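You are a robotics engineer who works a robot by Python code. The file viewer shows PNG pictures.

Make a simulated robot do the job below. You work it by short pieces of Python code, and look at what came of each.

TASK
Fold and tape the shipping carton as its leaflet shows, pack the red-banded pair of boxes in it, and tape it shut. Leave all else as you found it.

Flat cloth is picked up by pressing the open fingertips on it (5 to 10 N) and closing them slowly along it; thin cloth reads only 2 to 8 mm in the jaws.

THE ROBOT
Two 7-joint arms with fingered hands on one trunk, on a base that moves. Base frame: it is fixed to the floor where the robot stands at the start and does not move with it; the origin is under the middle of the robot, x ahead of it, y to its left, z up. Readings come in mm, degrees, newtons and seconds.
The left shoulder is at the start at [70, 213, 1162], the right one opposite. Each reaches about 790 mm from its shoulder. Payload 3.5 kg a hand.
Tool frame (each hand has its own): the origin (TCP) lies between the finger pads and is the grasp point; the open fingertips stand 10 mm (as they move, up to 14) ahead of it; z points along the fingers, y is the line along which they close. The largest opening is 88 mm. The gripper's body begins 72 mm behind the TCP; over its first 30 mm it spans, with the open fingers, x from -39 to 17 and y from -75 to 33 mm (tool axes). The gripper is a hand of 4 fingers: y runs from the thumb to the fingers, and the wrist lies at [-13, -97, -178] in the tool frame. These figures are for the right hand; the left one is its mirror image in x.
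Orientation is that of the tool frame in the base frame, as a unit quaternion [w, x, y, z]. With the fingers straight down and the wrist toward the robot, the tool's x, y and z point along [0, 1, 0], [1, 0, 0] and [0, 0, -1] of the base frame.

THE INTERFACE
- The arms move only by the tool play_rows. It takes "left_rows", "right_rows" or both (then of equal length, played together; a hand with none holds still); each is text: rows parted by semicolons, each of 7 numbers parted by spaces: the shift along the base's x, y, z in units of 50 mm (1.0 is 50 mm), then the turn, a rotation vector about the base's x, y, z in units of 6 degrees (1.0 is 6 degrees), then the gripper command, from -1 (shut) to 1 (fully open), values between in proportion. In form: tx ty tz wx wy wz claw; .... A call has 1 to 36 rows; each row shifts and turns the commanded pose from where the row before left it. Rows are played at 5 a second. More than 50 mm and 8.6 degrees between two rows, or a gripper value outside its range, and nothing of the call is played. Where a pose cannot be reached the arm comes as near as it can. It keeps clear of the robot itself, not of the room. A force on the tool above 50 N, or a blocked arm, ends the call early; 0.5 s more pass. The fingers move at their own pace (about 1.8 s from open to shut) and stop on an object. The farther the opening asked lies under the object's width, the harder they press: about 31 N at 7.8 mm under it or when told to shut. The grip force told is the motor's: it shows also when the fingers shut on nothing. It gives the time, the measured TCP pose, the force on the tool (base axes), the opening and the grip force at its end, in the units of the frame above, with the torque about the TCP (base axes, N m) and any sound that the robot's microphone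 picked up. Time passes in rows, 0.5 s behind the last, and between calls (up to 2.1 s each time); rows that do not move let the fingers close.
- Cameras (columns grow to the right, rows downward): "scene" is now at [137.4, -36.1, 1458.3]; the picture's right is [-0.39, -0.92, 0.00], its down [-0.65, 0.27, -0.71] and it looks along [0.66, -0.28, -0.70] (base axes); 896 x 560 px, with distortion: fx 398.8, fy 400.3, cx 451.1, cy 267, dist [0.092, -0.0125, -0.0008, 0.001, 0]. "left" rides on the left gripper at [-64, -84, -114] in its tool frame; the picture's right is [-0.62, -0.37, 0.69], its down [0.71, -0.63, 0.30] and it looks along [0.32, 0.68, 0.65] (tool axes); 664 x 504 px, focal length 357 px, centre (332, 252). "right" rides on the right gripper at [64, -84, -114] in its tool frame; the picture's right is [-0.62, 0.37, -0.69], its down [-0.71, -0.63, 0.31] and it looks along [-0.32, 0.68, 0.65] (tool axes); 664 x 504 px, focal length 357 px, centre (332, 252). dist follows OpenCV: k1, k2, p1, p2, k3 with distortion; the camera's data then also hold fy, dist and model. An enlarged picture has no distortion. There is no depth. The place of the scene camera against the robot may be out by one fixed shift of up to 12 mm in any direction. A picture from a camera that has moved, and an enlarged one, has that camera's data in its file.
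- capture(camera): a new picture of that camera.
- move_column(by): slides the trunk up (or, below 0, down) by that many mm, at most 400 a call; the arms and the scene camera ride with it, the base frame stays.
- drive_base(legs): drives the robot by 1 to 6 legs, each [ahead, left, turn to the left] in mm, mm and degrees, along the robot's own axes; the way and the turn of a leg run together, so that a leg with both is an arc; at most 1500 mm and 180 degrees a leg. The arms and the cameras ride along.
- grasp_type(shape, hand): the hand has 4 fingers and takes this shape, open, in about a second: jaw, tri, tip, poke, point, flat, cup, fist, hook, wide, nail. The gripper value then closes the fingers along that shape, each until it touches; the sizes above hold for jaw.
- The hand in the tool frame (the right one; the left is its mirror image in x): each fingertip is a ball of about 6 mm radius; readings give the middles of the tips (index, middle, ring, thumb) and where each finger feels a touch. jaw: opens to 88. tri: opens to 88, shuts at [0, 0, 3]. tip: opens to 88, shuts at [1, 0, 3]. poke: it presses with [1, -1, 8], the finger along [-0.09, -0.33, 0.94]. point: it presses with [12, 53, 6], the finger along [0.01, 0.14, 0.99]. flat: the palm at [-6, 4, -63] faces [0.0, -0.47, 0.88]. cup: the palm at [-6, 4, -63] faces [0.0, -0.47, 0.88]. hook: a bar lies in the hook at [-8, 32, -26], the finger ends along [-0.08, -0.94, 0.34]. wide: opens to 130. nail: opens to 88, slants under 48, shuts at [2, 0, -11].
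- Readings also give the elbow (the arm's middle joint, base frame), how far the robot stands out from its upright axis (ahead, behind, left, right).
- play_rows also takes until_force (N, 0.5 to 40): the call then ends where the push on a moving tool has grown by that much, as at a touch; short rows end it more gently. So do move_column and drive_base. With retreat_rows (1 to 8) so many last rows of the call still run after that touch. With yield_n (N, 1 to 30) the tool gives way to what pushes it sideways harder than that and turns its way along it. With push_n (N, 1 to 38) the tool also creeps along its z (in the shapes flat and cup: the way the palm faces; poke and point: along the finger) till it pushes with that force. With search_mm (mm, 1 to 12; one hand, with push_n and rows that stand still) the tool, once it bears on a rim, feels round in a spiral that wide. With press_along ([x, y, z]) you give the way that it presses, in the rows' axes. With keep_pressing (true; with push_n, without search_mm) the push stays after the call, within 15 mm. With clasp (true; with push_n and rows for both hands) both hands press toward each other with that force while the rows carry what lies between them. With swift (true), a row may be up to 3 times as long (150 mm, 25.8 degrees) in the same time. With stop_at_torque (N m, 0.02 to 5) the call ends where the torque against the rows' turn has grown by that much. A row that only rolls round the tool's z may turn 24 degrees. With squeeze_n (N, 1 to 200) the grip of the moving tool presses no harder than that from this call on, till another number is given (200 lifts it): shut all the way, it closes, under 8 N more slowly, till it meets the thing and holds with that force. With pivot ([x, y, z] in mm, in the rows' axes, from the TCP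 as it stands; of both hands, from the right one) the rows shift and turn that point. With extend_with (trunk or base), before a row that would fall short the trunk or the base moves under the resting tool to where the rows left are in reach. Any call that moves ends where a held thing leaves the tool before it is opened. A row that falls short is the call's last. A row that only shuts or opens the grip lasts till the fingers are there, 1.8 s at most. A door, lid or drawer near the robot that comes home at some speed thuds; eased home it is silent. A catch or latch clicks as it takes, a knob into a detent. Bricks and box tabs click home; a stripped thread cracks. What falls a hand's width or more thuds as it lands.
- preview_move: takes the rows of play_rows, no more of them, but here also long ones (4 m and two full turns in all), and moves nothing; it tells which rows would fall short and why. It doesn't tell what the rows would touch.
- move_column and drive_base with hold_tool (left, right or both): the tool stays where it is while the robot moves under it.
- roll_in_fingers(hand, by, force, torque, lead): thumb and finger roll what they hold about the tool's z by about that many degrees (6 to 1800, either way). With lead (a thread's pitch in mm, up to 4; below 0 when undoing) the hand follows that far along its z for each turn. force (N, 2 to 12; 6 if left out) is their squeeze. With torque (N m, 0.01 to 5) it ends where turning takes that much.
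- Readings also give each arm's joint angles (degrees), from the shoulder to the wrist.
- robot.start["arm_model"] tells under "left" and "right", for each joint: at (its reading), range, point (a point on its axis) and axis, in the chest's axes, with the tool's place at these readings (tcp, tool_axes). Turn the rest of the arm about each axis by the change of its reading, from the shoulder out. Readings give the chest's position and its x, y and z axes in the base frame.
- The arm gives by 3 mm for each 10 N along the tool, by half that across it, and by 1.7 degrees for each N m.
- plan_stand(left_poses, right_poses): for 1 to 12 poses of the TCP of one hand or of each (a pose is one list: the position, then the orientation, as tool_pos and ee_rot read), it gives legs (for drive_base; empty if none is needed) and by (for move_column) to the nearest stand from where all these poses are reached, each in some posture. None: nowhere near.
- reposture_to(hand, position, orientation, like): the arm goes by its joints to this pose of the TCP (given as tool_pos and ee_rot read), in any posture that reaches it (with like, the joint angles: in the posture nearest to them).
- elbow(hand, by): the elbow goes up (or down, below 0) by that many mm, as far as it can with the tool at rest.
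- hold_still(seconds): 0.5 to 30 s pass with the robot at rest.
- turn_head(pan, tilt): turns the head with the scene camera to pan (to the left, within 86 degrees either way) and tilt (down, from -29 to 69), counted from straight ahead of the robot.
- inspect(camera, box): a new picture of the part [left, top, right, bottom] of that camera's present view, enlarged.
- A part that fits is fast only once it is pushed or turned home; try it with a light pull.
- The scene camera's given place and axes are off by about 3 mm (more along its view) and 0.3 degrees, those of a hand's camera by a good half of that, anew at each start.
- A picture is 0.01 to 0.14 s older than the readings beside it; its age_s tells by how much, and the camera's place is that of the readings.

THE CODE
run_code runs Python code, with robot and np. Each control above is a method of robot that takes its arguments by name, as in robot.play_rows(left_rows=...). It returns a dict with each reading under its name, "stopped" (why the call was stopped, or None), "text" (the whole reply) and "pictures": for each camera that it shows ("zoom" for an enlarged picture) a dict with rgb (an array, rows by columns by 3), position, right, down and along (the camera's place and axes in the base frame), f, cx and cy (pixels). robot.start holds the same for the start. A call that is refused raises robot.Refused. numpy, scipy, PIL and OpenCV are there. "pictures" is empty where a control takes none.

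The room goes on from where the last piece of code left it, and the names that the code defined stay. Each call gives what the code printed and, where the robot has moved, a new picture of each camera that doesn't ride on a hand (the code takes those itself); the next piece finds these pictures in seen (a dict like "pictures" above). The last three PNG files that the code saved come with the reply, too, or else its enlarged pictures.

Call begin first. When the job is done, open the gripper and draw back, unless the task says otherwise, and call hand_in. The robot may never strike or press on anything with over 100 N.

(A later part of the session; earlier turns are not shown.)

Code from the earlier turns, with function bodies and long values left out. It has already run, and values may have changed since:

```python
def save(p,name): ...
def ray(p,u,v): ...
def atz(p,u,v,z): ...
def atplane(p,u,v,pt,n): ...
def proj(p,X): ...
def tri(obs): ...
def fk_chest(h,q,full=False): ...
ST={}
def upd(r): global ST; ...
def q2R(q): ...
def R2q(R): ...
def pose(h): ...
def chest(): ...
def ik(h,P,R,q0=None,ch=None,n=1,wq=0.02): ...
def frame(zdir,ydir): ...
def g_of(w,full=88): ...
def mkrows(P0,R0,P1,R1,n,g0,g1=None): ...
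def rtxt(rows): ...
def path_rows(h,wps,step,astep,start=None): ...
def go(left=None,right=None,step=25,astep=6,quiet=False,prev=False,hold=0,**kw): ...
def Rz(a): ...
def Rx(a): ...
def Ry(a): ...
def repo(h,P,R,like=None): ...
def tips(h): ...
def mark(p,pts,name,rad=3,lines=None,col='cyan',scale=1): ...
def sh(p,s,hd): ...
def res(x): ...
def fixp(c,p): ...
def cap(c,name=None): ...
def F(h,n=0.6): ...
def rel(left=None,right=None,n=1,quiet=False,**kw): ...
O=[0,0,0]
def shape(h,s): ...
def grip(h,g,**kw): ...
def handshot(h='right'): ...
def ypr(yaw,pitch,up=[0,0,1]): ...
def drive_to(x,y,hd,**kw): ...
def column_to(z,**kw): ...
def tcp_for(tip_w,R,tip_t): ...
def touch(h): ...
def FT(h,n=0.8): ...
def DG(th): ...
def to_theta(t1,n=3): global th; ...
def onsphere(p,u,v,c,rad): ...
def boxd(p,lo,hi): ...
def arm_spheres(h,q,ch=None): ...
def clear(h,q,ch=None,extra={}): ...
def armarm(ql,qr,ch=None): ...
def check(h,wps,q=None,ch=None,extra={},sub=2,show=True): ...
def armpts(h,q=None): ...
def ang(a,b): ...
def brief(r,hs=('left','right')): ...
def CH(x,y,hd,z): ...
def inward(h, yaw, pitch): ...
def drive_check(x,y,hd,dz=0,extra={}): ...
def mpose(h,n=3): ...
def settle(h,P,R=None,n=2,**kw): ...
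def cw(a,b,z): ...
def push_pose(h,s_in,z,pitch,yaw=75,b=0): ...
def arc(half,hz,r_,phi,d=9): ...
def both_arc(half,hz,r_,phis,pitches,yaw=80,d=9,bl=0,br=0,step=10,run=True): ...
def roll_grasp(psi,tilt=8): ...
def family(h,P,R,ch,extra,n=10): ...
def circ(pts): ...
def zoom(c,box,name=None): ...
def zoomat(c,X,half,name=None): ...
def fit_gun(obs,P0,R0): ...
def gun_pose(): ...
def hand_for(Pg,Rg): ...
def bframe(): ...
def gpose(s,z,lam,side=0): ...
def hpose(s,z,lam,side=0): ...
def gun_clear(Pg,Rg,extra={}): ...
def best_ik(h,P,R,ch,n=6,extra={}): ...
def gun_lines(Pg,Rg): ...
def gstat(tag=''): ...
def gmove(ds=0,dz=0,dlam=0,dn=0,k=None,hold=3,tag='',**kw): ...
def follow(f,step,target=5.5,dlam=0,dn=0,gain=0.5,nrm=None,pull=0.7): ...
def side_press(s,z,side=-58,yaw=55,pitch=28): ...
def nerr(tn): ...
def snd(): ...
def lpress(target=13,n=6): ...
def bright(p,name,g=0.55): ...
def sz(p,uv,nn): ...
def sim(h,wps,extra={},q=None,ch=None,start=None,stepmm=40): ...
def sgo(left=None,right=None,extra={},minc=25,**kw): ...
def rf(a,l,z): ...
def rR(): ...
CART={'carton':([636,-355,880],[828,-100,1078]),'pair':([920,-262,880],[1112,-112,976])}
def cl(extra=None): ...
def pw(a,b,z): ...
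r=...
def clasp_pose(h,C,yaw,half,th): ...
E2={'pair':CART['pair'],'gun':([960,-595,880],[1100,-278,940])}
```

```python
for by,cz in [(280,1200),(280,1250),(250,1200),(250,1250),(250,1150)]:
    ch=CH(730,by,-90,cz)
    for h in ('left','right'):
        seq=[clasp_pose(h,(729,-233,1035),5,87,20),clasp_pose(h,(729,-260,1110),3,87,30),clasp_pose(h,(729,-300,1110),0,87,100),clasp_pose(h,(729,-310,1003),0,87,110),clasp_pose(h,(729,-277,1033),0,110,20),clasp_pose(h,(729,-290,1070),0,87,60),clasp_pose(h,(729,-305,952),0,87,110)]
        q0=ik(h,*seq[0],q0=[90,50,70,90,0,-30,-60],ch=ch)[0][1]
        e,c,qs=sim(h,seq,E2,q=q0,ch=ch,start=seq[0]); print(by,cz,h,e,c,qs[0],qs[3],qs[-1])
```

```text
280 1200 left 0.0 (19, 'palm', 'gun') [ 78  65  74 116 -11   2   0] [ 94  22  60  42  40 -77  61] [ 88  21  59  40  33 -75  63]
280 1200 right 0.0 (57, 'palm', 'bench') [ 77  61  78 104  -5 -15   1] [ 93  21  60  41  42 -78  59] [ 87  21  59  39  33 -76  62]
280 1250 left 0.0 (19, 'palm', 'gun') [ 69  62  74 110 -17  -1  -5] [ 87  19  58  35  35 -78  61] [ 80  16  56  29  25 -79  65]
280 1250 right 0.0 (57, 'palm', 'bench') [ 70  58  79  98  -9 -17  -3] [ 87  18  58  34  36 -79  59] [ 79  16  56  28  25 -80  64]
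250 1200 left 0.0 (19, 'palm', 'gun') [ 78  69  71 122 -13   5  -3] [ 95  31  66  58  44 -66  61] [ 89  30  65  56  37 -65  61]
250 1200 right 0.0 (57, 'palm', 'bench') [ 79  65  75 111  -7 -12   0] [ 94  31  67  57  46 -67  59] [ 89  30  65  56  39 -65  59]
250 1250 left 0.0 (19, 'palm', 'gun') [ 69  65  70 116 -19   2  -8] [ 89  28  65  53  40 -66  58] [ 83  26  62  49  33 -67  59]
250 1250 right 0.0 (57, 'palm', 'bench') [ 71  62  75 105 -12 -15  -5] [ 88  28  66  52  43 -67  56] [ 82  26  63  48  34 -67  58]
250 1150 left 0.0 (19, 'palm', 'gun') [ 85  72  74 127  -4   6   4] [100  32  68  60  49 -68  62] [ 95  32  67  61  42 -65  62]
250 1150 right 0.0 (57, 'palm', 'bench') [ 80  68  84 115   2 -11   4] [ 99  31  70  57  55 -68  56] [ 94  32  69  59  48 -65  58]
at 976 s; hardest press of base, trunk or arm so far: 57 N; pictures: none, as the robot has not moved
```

```python
P,R=pose('right')
sgo(right=(np.array([1000,-110,1165]),R),extra=CART,hold=1); shape('right','jaw')
print(drive_check(730,500,-90,extra=CART))
assert drive_check(730,500,-90,extra=CART)[0]>30
drive_to(730,500,-90); cl()
upd(robot.turn_head(pan=0,tilt=45))
print(pose('left')[0],pose('right')[0])
for h in ('left','right'):
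    print(sim(h,[clasp_pose(h,(729,7,1130),0,150,25)],CART))
```

```text
sim right 0.0 (150, 'palm', 'pair') [144  22  56  99  80 -10   9]
R P[1000.1 -109.6 1164.6] z[ 0.  0. -1.] y[-0.07 -1.   -0.  ] F[ 0.5  0.1 -0.1] T[0.0, 0.05, -0.02] w130.0 gf0.0 el[ 777   99 1435] q[150  18  46 102  71 -15  13]
(79, 'tip', 'carton', 'right')
base [725.0, 495.6, -90.4] None chest [727.5, 498.7, 1199.3]
clear L (272, 'palm', 'pair') R (195, 'palm', 'carton') arm-arm (310, 'upper', 'upper')
[1013.9   19.  1174.7] [ 525.9  -19.2 1164.6]
(0.0, (136, 'palm', 'pair'), [array([113,  78,  59, 118,   6, -16,  16])])
(0.0, (159, 'palm', 'carton'), [array([120,  75,  49, 117,   1, -16,  17])])
at 986 s; hardest press of base, trunk or arm so far: 57 N; pictures: scene
```

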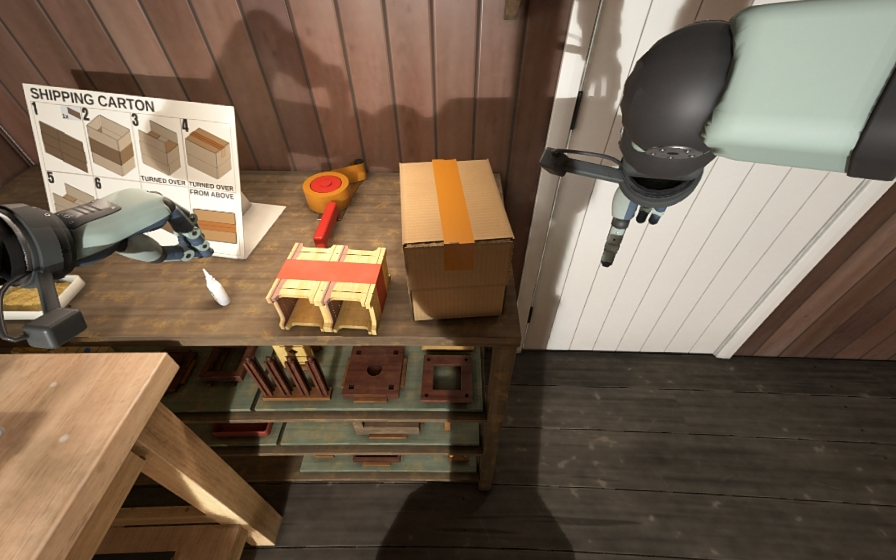

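```python
sgo(left=clasp_pose('left',(729,7,1125),0,150,25)+(0.0,),right=clasp_pose('right',(729,7,1125),0,150,25)+(0.0,),extra=CART,step=25,astep=5,hold=2); cl()
dc=drive_check(730,262,-90,extra=CART); print(dc); assert dc[0]>25
drive_to(730,262,-90); cl()
upd(robot.turn_head(pan=0,tilt=52))
pA=zoomat('scene',np.array([729,-233,1050]),130,'a.png'); print(ST['left_fingertips'],ST['right_fingertips'])
```

```text
sim left 0.0 (132, 'palm', 'pair') [112  78  59 118   5 -16  15]
sim right 0.0 (158, 'palm', 'carton') [119  75  48 117   0 -16  17]
L P[ 887.     6.3 1124.9] z[-1.  0.  0.] y[-0.   -0.91 -0.42] F[-0.2 -0.6  1. ] T[0.01, -0.04, 0.07] w41.9 gf0.0 el[1223  340 1220] q[114  78  56 118   4 -17  15]
R P[ 570.2    6.9 1123.6] z[ 1. -0. -0.] y[-0.   -0.91 -0.42] F[-0.4  0.   0.1] T[0.01, 0.02, 0.03] w44.1 gf0.1 el[ 235  341 1228] q[121  75  47 118   0 -15  17]
  | left_mean force: [0.06, 0.11, 0.11]
  | right_mean force: [-0.03, -0.11, 0.32]
clear L (134, 'palm', 'pair') R (161, 'palm', 'carton') arm-arm (310, 'upper', 'upper')
(52, 'tip', 'carton', 'right')
base [728.9, 262.8, -90.6] None chest [730.2, 262.4, 1198.9]
clear L (105, 'wr', 'leaflet') R (119, 'palm', 'carton') arm-arm (310, 'upper', 'upper')
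[[-5.2, 28.6, 3.6], [9.0, 27.9, 3.2], [23.7, 28.0, -0.1], [0.2, -28.9, 2.9]] [[5.0, 28.4, 2.6], [-9.0, 27.9, 3.6], [-22.9, 28.2, 0.2], [0.2, -29.2, 1.3]]
at 997 s; hardest press of base, trunk or arm so far: 57 N; pictures: scene, a.png
```

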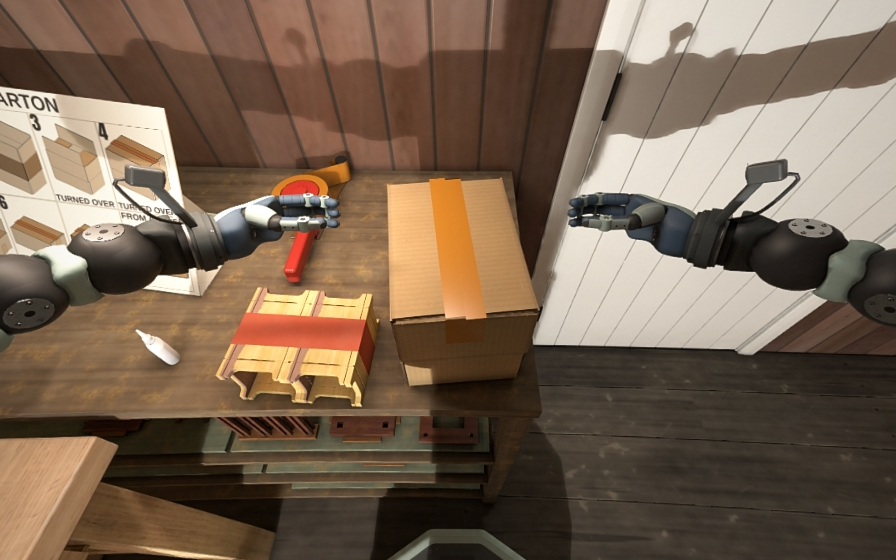

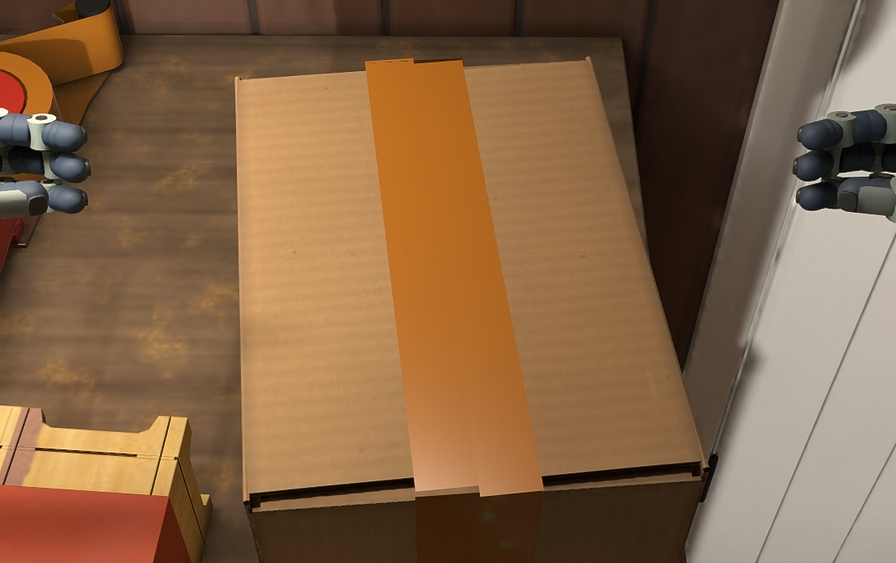

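```python
pts=[atz(pA,*uv,1073) for uv in [(243,503),(708,467),(591,57),(235,76)]]
print(np.round(pts,1)); KC=np.mean(pts,0); d=(pts[0]-pts[3])+(pts[1]-pts[2]); KY=np.degrees(np.arctan2(d[1],d[0]))-90; print(KC,KY,np.linalg.norm(pts[0]-pts[1]),np.linalg.norm(pts[0]-pts[3]))
C0=np.array([KC[0],KC[1],1035])
def both(C,yaw,half,th): return dict(left=clasp_pose('left',C,yaw,half,th),right=clasp_pose('right',C,yaw,half,th))
def boths(L): return dict(left=[clasp_pose('left',*a) for a in L],right=[clasp_pose('right',*a) for a in L])
sgo(**boths([(C0+[0,0,40],KY,120,22),(C0,KY,97,20)]),extra=E2,minc=15,step=15,hold=2); cl(E2)
print(tips('left'),tips('right'))
zoomat('scene',C0,150,'a.png'); cap('left','b.png'); cap('right','c.png')
```

```text
[[ 808.4 -106.4 1073. ]
 [ 632.5 -120.5 1073. ]
 [ 656.4 -359.7 1073. ]
 [ 832.7 -347.  1073. ]]
[ 732.5 -233.4 1073. ] 5.745852185963685 176.5168879467009 241.7689586646518
sim left 0.0 (20, 'palm', 'pair') [ 94  67  51 120 -21   3   1]
sim right 0.0 (125, 'palm', 'bench') [ 98  58  48 106 -22 -15   8]
L P[ 838.8 -223.5 1035.2] z[-1.  -0.1  0. ] y[ 0.09 -0.93 -0.34] F[-0.5  0.2  0.3] T[-0.04, 0.03, 0.02] w41.9 gf0.0 el[1204   55 1191] q[ 96  67  49 121 -21   3   1]
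R P[ 627.4 -241.5 1035.5] z[ 0.99  0.1  -0.01] y[ 0.09 -0.93 -0.35] F[ 0.2  0.4 -0.4] T[0.03, -0.02, -0.02] w44.1 gf0.0 el[ 278   25 1208] q[100  58  46 107 -22 -14   8]
  | left_mean force: [-0.21, -0.35, 0.05]
  | right_mean force: [0.0, -0.13, -0.19]
clear L (23, 'palm', 'pair') R (127, 'palm', 'bench') arm-arm (310, 'upper', 'upper')
[[ 838.1 -252.4 1030.2]
 [ 837.9 -246.8 1017.1]
 [ 840.7 -241.5 1003.3]
 [ 833.2 -196.7 1045. ]] [[ 632.8 -269.5 1030.3]
 [ 633.2 -264.1 1017.4]
 [ 629.3 -259.9 1004.2]
 [ 626.  -214.2 1045.8]]
at 1000 s; hardest press of base, trunk or arm so far: 57 N; pictures: scene, a.png, b.png, c.png
```

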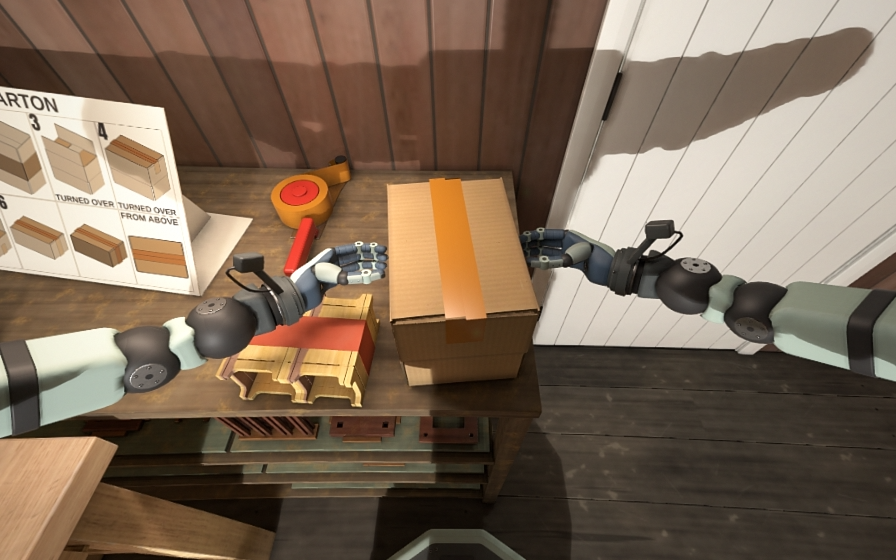

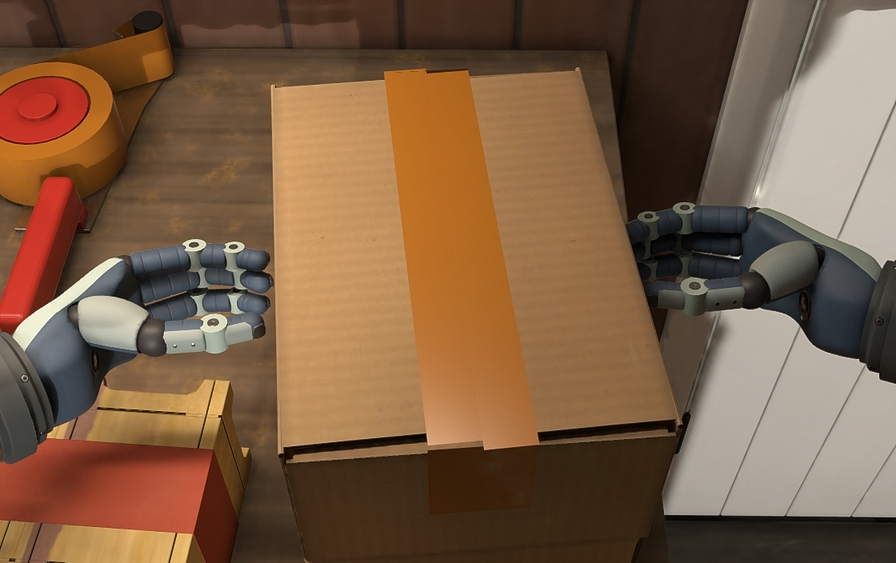

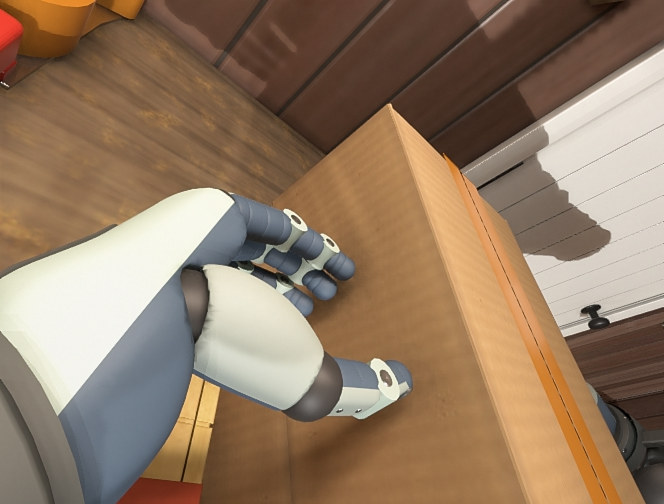

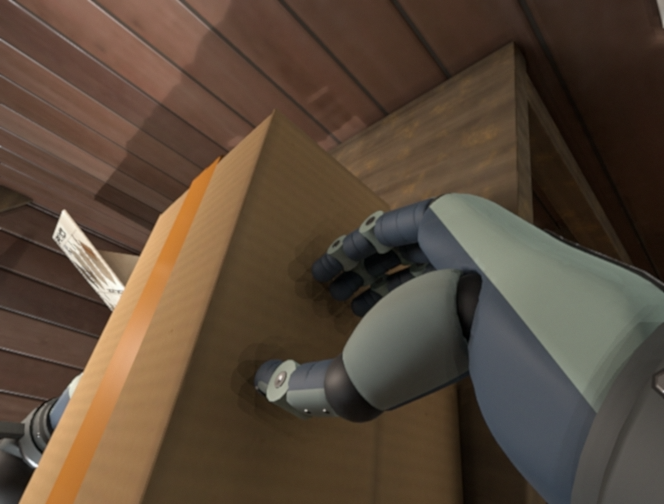

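```python
def axis2():
    d=pose('left')[0]-pose('right')[0]; return d/np.linalg.norm(d)
def cstat(tag=''):
    fl=np.array(ST.get('left_mean force',ST['left_contact_force'])); fr=np.array(ST.get('right_mean force',ST['right_contact_force']))
    Pl,Pr=pose('left')[0],pose('right')[0]
    print(tag,'mid',np.round((Pl+Pr)/2,1),'gap %.1f'%np.linalg.norm(Pl-Pr),'L',fl,'R',fr,'T',[None if t is None else 1 for t in ST.get('left_touch',[])],[None if t is None else 1 for t in ST.get('right_touch',[])],ST['stopped'] or '',snd() or '')
    return fl,fr
def squeeze2(target,ax,n=12,smax=1.5,gain=0.3):
    for i in range(n):
        fl=np.array(ST.get('left_mean force',ST['left_contact_force'])); fr=np.array(ST.get('right_mean force',ST['right_contact_force'])); F_=(fl@ax-fr@ax)/2
        if abs(F_-target)<0.7: break
        d=float(np.clip((target-F_)*gain,-smax,smax))
        rel(left=[(-ax*d,O,None,1),(O,O,None,3)],right=[(ax*d,O,None,1),(O,O,None,3)],quiet=True); cstat()
ax=Rz(KY)@[1,0,0]
squeeze2(6,ax,n=14)
```

```text
mid [ 733.4 -233.8 1035.2] gap 208.0 L [-0.   0.1 -0. ] R [-0.2  0.2 -0.3] T [] []  
 mid [ 732.7 -232.4 1034.6] gap 205.8 L [-0.2  0.   0.1] R [-0.2 -0.2 -0.1] T [] []  
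 mid [ 732.6 -233.4 1035. ] gap 202.5 L [-0.2 -0.2  0.2] R [ 0.2 -0.2  0. ] T [] []  
 mid [ 733.  -233.5 1034.6] gap 200.4 L [0.1 0.4 0.1] R [ 0.3 -0.1  0.1] T [] []  
 mid [ 733.  -233.7 1034.8] gap 197.9 L [ 0.3 -0.4  0.1] R [-0.2  0.4  0.2] T [] []  
 mid [ 732.4 -235.2 1034.5] gap 197.0 L [ 2.8 -0.  -0.1] R [-2.4  0.  -0.2] T [None, 1, None, 1] [None, 1, None, None]  
 mid [ 732.6 -235.  1034.6] gap 196.9 L [4.5 0.1 1.2] R [-4.6 -0.2 -0.2] T [1, 1, None, None] [None, 1, None, 1]  
 mid [ 732.6 -235.  1034.2] gap 196.6 L [6.7 0.4 0.9] R [-7.3  0.  -0.2] T [1, 1, None, 1] [None, 1, None, 1]  
 mid [ 732.8 -235.  1034.6] gap 196.5 L [ 5.4 -0.2  0.5] R [-5.8  0.1  0.2] T [1, 1, None, 1] [None, 1, None, 1]
at 1009 s; hardest press of base, trunk or arm so far: 57 N; pictures: scene
```

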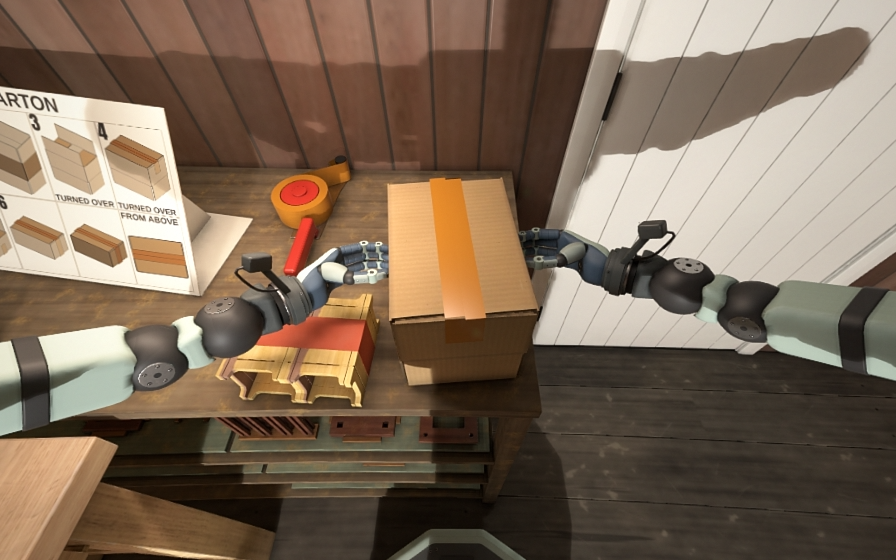

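```python
def carry(d=O,rv=O,k=None,push=7,hold=2,tag='',step=8,astep=3):
    d=np.array(d,float); rv=np.array(rv,float); piv=(pose('left')[0]-pose('right')[0])/2
    if k is None: k=max(1,int(np.ceil(max(np.linalg.norm(d)/step,np.linalg.norm(rv)/astep))))
    seg=[(d,rv,None,k)]+([(O,O,None,hold)] if hold else [])
    r=rel(left=seg,right=seg,quiet=True,clasp=True,push_n=push,pivot=[float(v) for v in piv])
    for l in r['text'].split('\n'):
        if 'reach' in l or 'short' in l: print(l)
    return cstat(tag)
carry([0,0,20],step=4)
carry([-3,-25,60],[0,0,-KY])
cl(E2); print(pose('left')[1],pose('right')[1])
```

```text
mid [ 732.3 -234.  1053.2] gap 197.2 L [ 6.6  0.9 -0.3] R [-7.2 -0.6 -1.1] T [None, 1, None, 1] [None, 1, None, 1]  
 mid [ 729.8 -259.6 1114.2] gap 195.9 L [ 7.   0.1 -0.1] R [-6.8 -0.2 -0.4] T [1, 1, None, 1] [None, 1, None, 1]  
clear L (104, 'palm', 'pair') R (187, 'cam', 'shelf') arm-arm (301, 'palm', 'palm')
[[-0.   0.  -1. ]
 [ 0.3 -0.9 -0. ]
 [-0.9 -0.3  0. ]] [[ 0.  -0.   1. ]
 [-0.3 -0.9 -0. ]
 [ 0.9 -0.3 -0. ]]
at 1014 s; hardest press of base, trunk or arm so far: 57 N; pictures: scene
```

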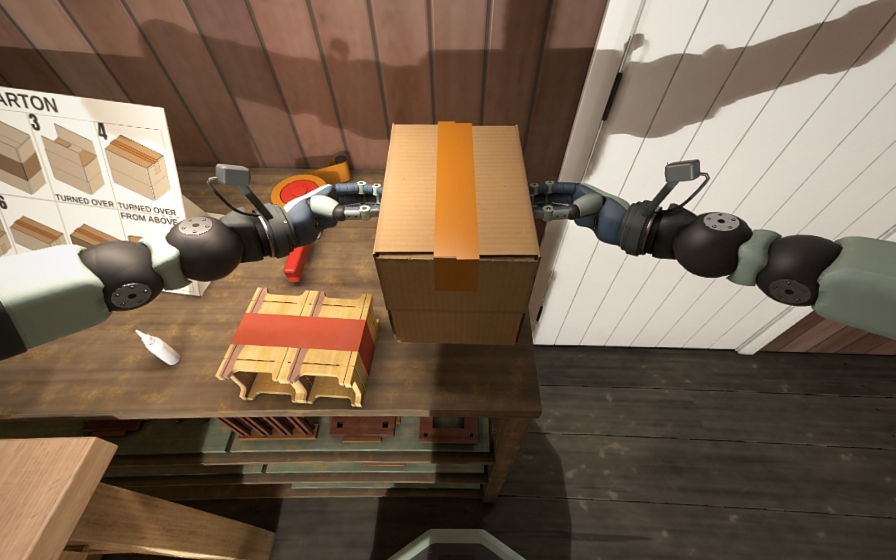

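```python
for i in range(3):
    carry([0,-14,0],[30,0,0]); cl(E2)
print(ST['left_joint angles'],ST['right_joint angles'])
zoomat('scene',np.array([730,-240,1100]),170,'a.png')
```

```text
mid [ 730.5 -272.8 1113.2] gap 196.8 L [ 6.8 -0.3 -0.1] R [-7.   0.5 -0.8] T [1, 1, None, 1] [None, 1, None, 1]  
clear L (100, 'fore', 'leaflet') R (162, 'cam', 'brk3') arm-arm (301, 'palm', 'palm')
 mid [ 730.  -286.9 1114. ] gap 198.1 L [ 7.8 -0.2 -0.5] R [-7.2  0.1 -1. ] T [1, 1, None, 1] [None, 1, None, 1]  
clear L (92, 'wr', 'leaflet') R (148, 'cam', 'brk3') arm-arm (301, 'palm', 'palm')
 mid [ 730.3 -302.  1114.2] gap 196.1 L [ 7.  -0.2 -0.1] R [-7.4  0.5 -0.9] T [1, 1, None, 1] [None, 1, None, 1]  
clear L (82, 'fore', 'light') R (150, 'cam', 'brk2') arm-arm (301, 'palm', 'palm')
[111.9, 34.8, 57.6, 67.2, 29.3, -72.7, 81.7] [112.7, 33.2, 55.1, 66.7, 23.6, -73.5, 85.8]
at 1022 s; hardest press of base, trunk or arm so far: 57 N; pictures: scene, a.png
```

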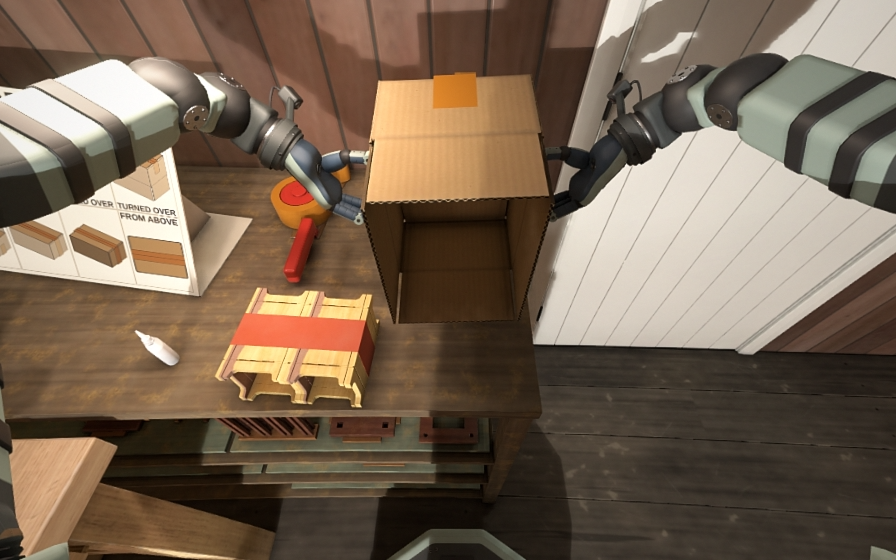

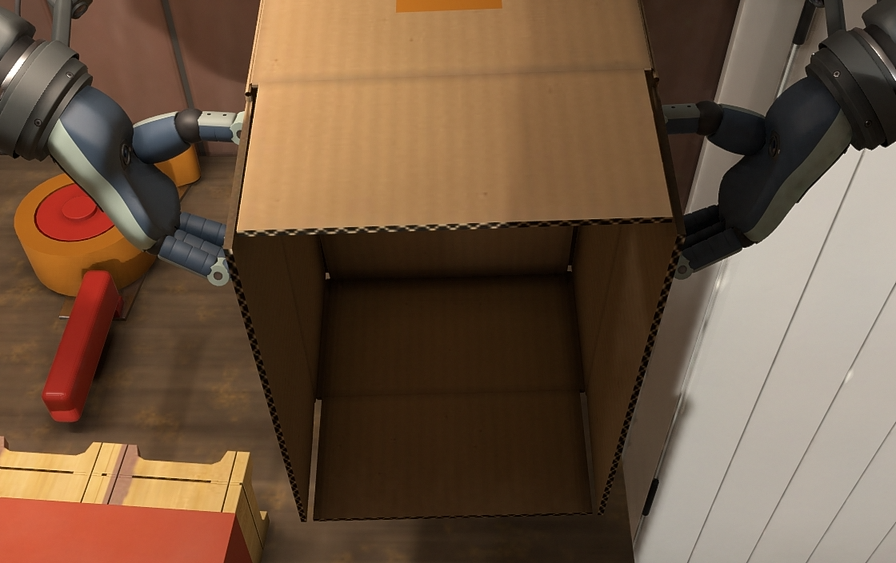

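```python
carry([0,-6,-98],step=10); cl(E2)
for i in range(12):
    fl,fr=carry([0,0,-2],hold=3)
    if fl[2]+fr[2]>0.6: break
```

```text
mid [ 730.1 -306.6 1015.4] gap 195.2 L [ 6.9 -0.1 -0.6] R [-7.3  0.1 -1.1] T [1, 1, None, 1] [None, 1, None, 1]  
clear L (51, 'palm', 'pair') R (117, 'palm', 'bench') arm-arm (301, 'palm', 'palm')
 mid [ 730.5 -307.3 1013.3] gap 197.2 L [ 6.7 -0.2 -0.4] R [-6.6  0.1 -1. ] T [1, 1, None, 1] [None, 1, None, 1]  
 mid [ 729.3 -307.6 1012.6] gap 196.2 L [ 7.1 -0.5 -0.6] R [-7.1  0.1 -0.4] T [1, 1, None, 1] [None, 1, None, 1]  
 mid [ 730.  -307.5 1009.6] gap 196.3 L [ 7.1 -0.4 -0.1] R [-7.4  0.2 -0.5] T [1, 1, None, 1] [None, 1, None, 1]  
 mid [ 730.  -306.8 1008.2] gap 197.5 L [ 7.  -0.5 -0.1] R [-7.   0.3 -0.8] T [1, 1, None, 1] [None, 1, None, 1]  
 mid [ 730.4 -306.6 1005.8] gap 196.5 L [ 6.9 -0.7  0.2] R [-6.6  0.5 -0.3] T [1, 1, None, 1] [None, 1, None, 1]  
 mid [ 729.3 -307.9 1004. ] gap 197.1 L [ 7.1 -0.6  1.6] R [-7.2  0.   0.1] T [1, 1, None, 1] [None, 1, None, 1]
at 1031 s; hardest press of base, trunk or arm so far: 57 N; pictures: scene
```

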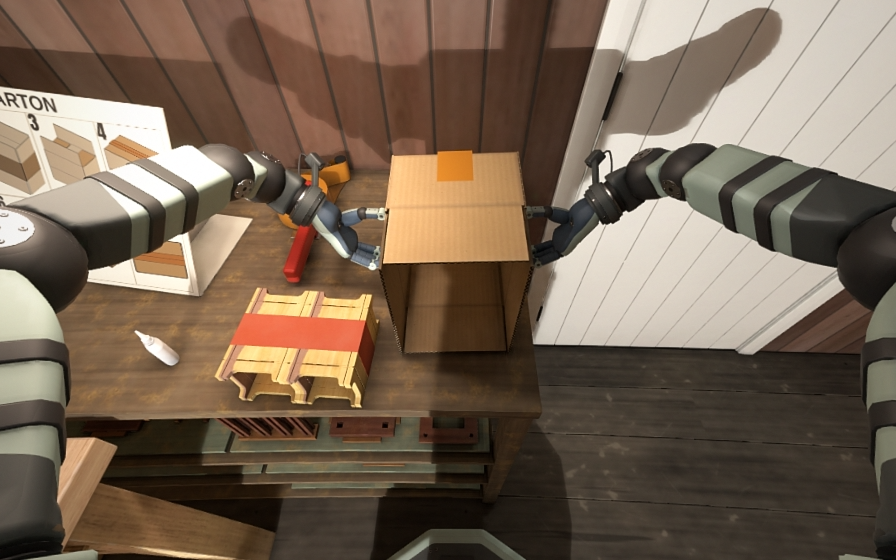

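```python
ax=np.array([1.,0,0])
rel(left=[(ax*6,O,None,3),(ax*16,O,None,3),(O,O,None,1)],right=[(-ax*6,O,None,3),(-ax*16,O,None,3),(O,O,None,1)],quiet=True); cstat()
C1=np.array([730,-277,1033])
sgo(**boths([((730,-295,1035),0,106,65),(C1,0,106,20),(C1,0,94,20)]),extra=E2,minc=15,step=15,hold=2); cl(E2)
cap('left','a.png'); cap('right','b.png')
```

```text
mid [ 730.4 -307.2 1004.4] gap 234.1 L [-0.8 -0.1  0.4] R [-0.5 -0.1  1.1] T [] []  
sim left 0.0 (29, 'wr2', 'pair') [ 95  57  51 104 -21  -9   9]
sim right 0.0 (118, 'palm', 'bench') [ 97  54  47 103 -24  -9  11]
L P[ 831.6 -275.1 1035.6] z[-1. -0.  0.] y[-0.   -0.94 -0.34] F[ 0.9 -0.1 -0.2] T[0.02, -0.02, 0.01] w44.9 gf0.1 el[1180   14 1203] q[ 96  57  50 105 -22  -8   9]
R P[ 626.5 -276.4 1032.8] z[1. 0. 0.] y[ 0.   -0.94 -0.35] F[-0.3  0.5  0.2] T[0.01, 0.01, 0.01] w43.6 gf0.1 el[ 286   10 1210] q[ 99  54  46 103 -24  -9  12]
  | left_mean force: [-0.46, 0.23, 0.06]
  | right_mean force: [-0.07, 0.29, 0.04]
clear L (30, 'wr2', 'pair') R (123, 'palm', 'bench') arm-arm (308, 'palm', 'palm')
at 1037 s; hardest press of base, trunk or arm so far: 57 N; pictures: scene, a.png, b.png
```

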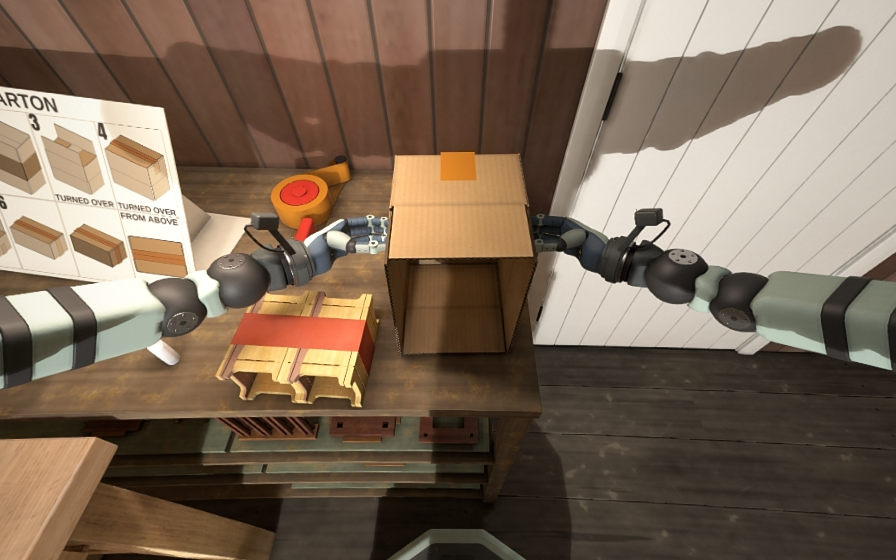

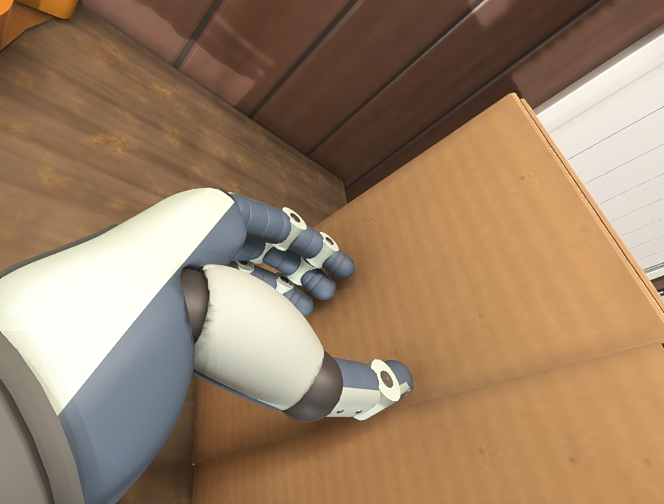

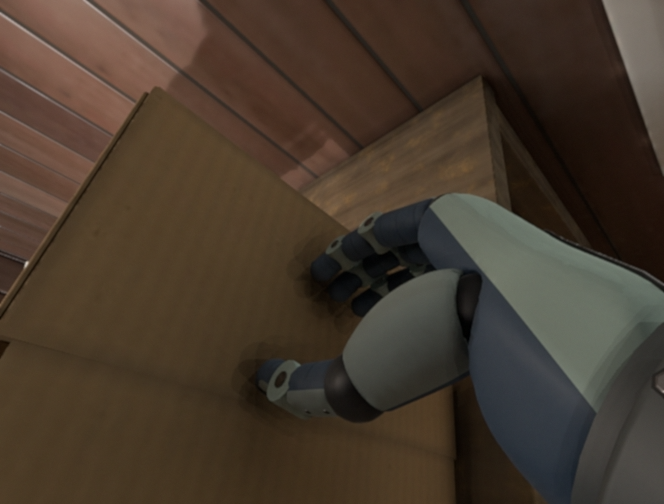

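```python
squeeze2(6,ax,n=10)
carry([0,0,15],step=4); carry([0,-5,32])
for i in range(3):
    carry([0,-8,0],[30,0,0]); cl(E2)
```

```text
mid [ 728.6 -276.4 1034.4] gap 201.2 L [0.3 0.2 0.1] R [0.7 0.3 0.3] T [] []  
 mid [ 729.3 -276.9 1033.6] gap 199.6 L [-0.6 -0.  -0. ] R [-0.1  0.1  0. ] T [] []  
 mid [ 729.3 -276.8 1033.1] gap 199.0 L [ 2.3 -0.3  0.3] R [-2.7  0.2 -0.1] T [None, 1, None, None] [1, None, None, 1]  
 mid [ 730.2 -276.  1034.2] gap 196.2 L [ 3.5 -0.3  0.1] R [-3.8  0.5 -0.2] T [None, 1, None, None] [1, None, None, 1]  
 mid [ 730.4 -276.  1034.2] gap 196.5 L [ 5.4 -0.4  0.5] R [-5.7  0.2  0.6] T [None, 1, None, None] [1, None, None, 1]  
 mid [ 730.2 -277.1 1047.7] gap 196.7 L [ 7.5 -0.7 -1.6] R [-7.3  0.7  0.6] T [None, 1, None, 1] [1, None, None, 1]  
 mid [ 729.2 -282.2 1079.4] gap 196.3 L [ 7.9 -0.5 -1.4] R [-8.   0.6  0.7] T [None, 1, None, 1] [1, None, None, 1]  
 mid [ 730.3 -290.4 1079.4] gap 198.1 L [ 7.2 -0.  -1.5] R [-7.2 -0.1  0.2] T [None, 1, None, None] [1, None, None, 1]  
clear L (81, 'fore', 'leaflet') R (168, 'palm', 'bench') arm-arm (301, 'palm', 'palm')
 mid [ 729.7 -298.5 1080.1] gap 194.9 L [ 7.   0.5 -1. ] R [-6.6 -0.4  0.3] T [None, 1, None, 1] [1, None, None, 1]  
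clear L (73, 'fore', 'leaflet') R (173, 'palm', 'bench') arm-arm (301, 'palm', 'palm')
 mid [ 730.6 -305.6 1079.2] gap 197.4 L [ 7.   0.7 -1.1] R [-6.8 -0.5 -0.1] T [None, 1, None, 1] [1, 1, None, 1]  
clear L (76, 'fore', 'leaflet') R (165, 'cam', 'brk2') arm-arm (301, 'palm', 'palm')
at 1054 s; hardest press of base, trunk or arm so far: 57 N; pictures: scene
```

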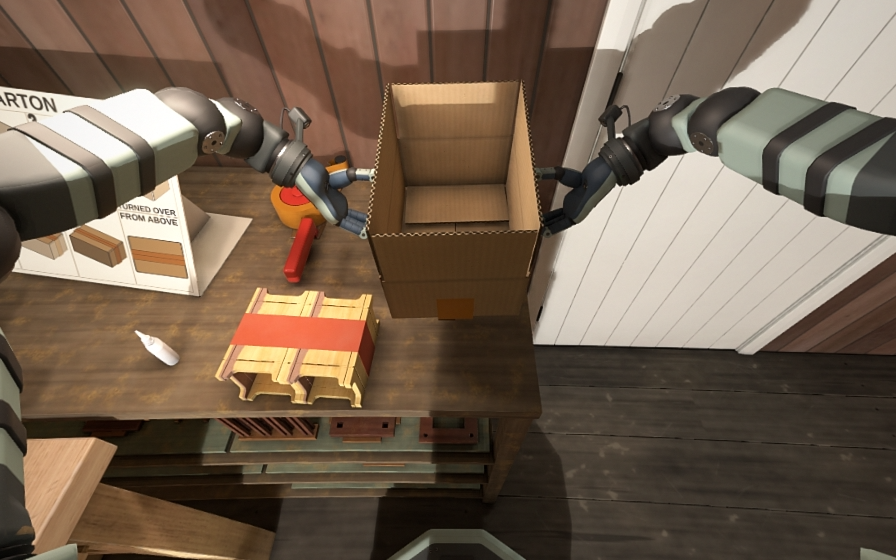

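```python
E2['gun']=([985,-595,880],[1100,-415,940]); E2['handle']=([1003,-420,880],[1037,-276,928])
carry([0,0,-60],step=10); cl(E2)
carry([0,0,-53],step=8); cl(E2); print(tips('left'))
for i in range(14):
    fl,fr=carry([0,0,-2],hold=3)
    if fl[2]+fr[2]>1.0: break
cl(E2); zoomat('scene',np.array([730,-240,960]),130,'a.png')
```

```text
mid [ 729.2 -306.2 1019.3] gap 197.0 L [ 6.2  0.8 -1. ] R [-6.6 -0.8 -0.5] T [None, 1, None, None] [1, 1, None, 1]  
clear L (54, 'palm', 'pair') R (120, 'palm', 'bench') arm-arm (301, 'palm', 'palm')
 mid [ 729.7 -305.4  966. ] gap 195.9 L [ 6.3  0.5 -0.8] R [-7.  -0.5 -1.2] T [None, 1, None, None] [1, 1, None, 1]  
clear L (37, 'palm', 'pair') R (71, 'palm', 'bench') arm-arm (300, 'palm', 'palm')
[[ 824.7 -301.4  938.4]
 [ 824.7 -287.2  942.5]
 [ 827.7 -274.1  948.1]
 [ 825.1 -316.7  993. ]]
 mid [ 730.9 -305.4  964.4] gap 195.8 L [ 6.8  0.3 -0.8] R [-7.2 -0.6 -0.5] T [None, 1, None, 1] [None, 1, None, 1]  
 mid [ 729.8 -305.   962.1] gap 197.3 L [ 6.9  0.5 -0.1] R [-7.5 -0.3 -0.3] T [None, 1, None, 1] [1, 1, None, 1]  
 mid [ 730.  -305.8  960.6] gap 195.7 L [ 6.8 -0.1 -0.1] R [-6.9  0.3 -0.8] T [1, 1, None, 1] [1, 1, None, 1]  
 mid [ 730.8 -304.4  957.7] gap 196.7 L [ 6.8 -0.6 -0.2] R [-6.8 -0.1 -0.8] T [None, 1, None, 1] [None, 1, None, None]  
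 mid [ 730.2 -305.2  955.9] gap 197.5 L [ 7.3 -0.4  0.1] R [-7.4  0.2 -1.1] T [None, 1, None, 1] [None, 1, None, 1]  
 mid [ 731.  -304.3  953.5] gap 196.4 L [ 7.1  0.1 -0.1] R [-7.2  0.2 -0.9] T [None, 1, None, 1] [1, 1, None, 1]  
 mid [ 730.5 -304.9  952.1] gap 196.2 L [ 7.  -0.2  0.1] R [-7.2 -0.  -0.3] T [1, 1, None, 1] [None, 1, None, 1]  
 mid [ 730.  -306.3  950.8] gap 196.2 L [ 7.3 -0.2  0.9] R [-7.   0.3  0. ] T [None, 1, None, 1] [None, 1, None, 1]  
 mid [ 729.3 -305.2  949.5] gap 197.9 L [ 7.6 -0.1  2.6] R [-7.2  0.2  1.4] T [None, 1, None, 1] [1, 1, None, 1]  
clear L (38, 'palm', 'pair') R (56, 'palm', 'bench') arm-arm (301, 'palm', 'palm')
at 1070 s; hardest press of base, trunk or arm so far: 57 N; pictures: scene, a.png
```

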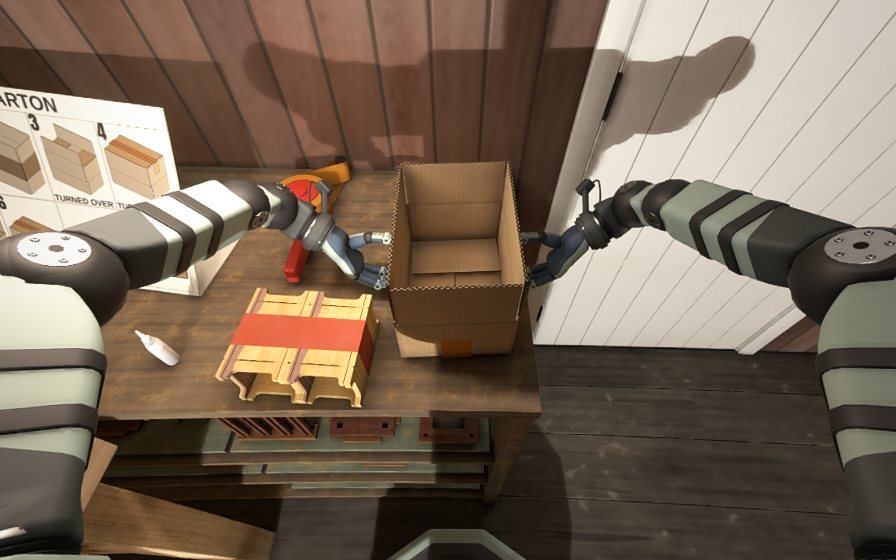

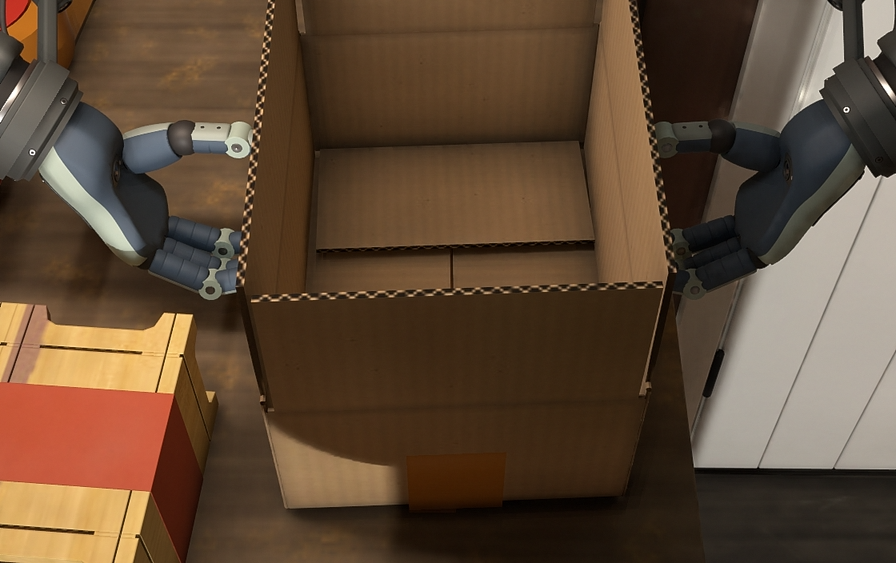

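```python
rel(left=[(ax*6,O,None,3),(ax*20,O,None,3),(O,O,None,1)],right=[(-ax*6,O,None,3),(-ax*20,O,None,3),(O,O,None,1)],quiet=True); cstat()
sgo(**boths([((730,-300,1040),0,115,100),((730,-230,1130),0,150,50),((730,-170,1150),0,190,30)]),extra=E2,minc=15,step=20,hold=2); cl(E2)
shape('right','flat'); upd(robot.hold_still(seconds=1.5)); print(ST['right_fingertips'],ST['right_width'])
pA=zoomat('scene',np.array([730,-275,1030]),110,'a.png')
zoomat('scene',pose('right')[0]+[-50,0,0],130,'b.png'); cap('left','c.png')
```

```text
mid [ 729.1 -305.4  949.2] gap 241.8 L [-0.1 -0.3  0.2] R [-0.2 -0.1  0.4] T [] []  
sim left 0.0 (37, 'fore', 'leaflet') [134  94  52 126  25 -23  18]
sim right 0.0 (93, 'palm', 'bench') [138  93  47 125  24 -23  18]
L P[ 929.9 -167.3 1149.1] z[-1. -0. -0.] y[ 0.   -0.87 -0.5 ] F[ 0.7 -0.6  0.2] T[0.03, 0.01, 0.01] w44.4 gf0.0 el[1239  184 1181] q[140  96  47 126  27 -23  18]
R P[ 530.4 -168.5 1147.9] z[ 1.    0.   -0.01] y[-0.   -0.87 -0.5 ] F[ 1.  -0.1 -0.7] T[0.03, 0.03, -0.02] w43.9 gf0.2 el[ 220  181 1189] q[146  93  40 125  25 -23  18]
  | left_mean force: [-0.08, 0.27, -0.1]
  | right_mean force: [-0.24, 0.11, 0.21]
clear L (129, 'palm', 'leaflet') R (228, 'cam', 'shelf') arm-arm (310, 'upper', 'upper')
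[[9.8, 80.6, -19.8], [-9.0, 89.4, -16.7], [-28.1, 82.0, -19.9], [34.5, 47.0, -38.7]] 80.7
at 1079 s; hardest press of base, trunk or arm so far: 57 N; pictures: scene, a.png, b.png, c.png
```

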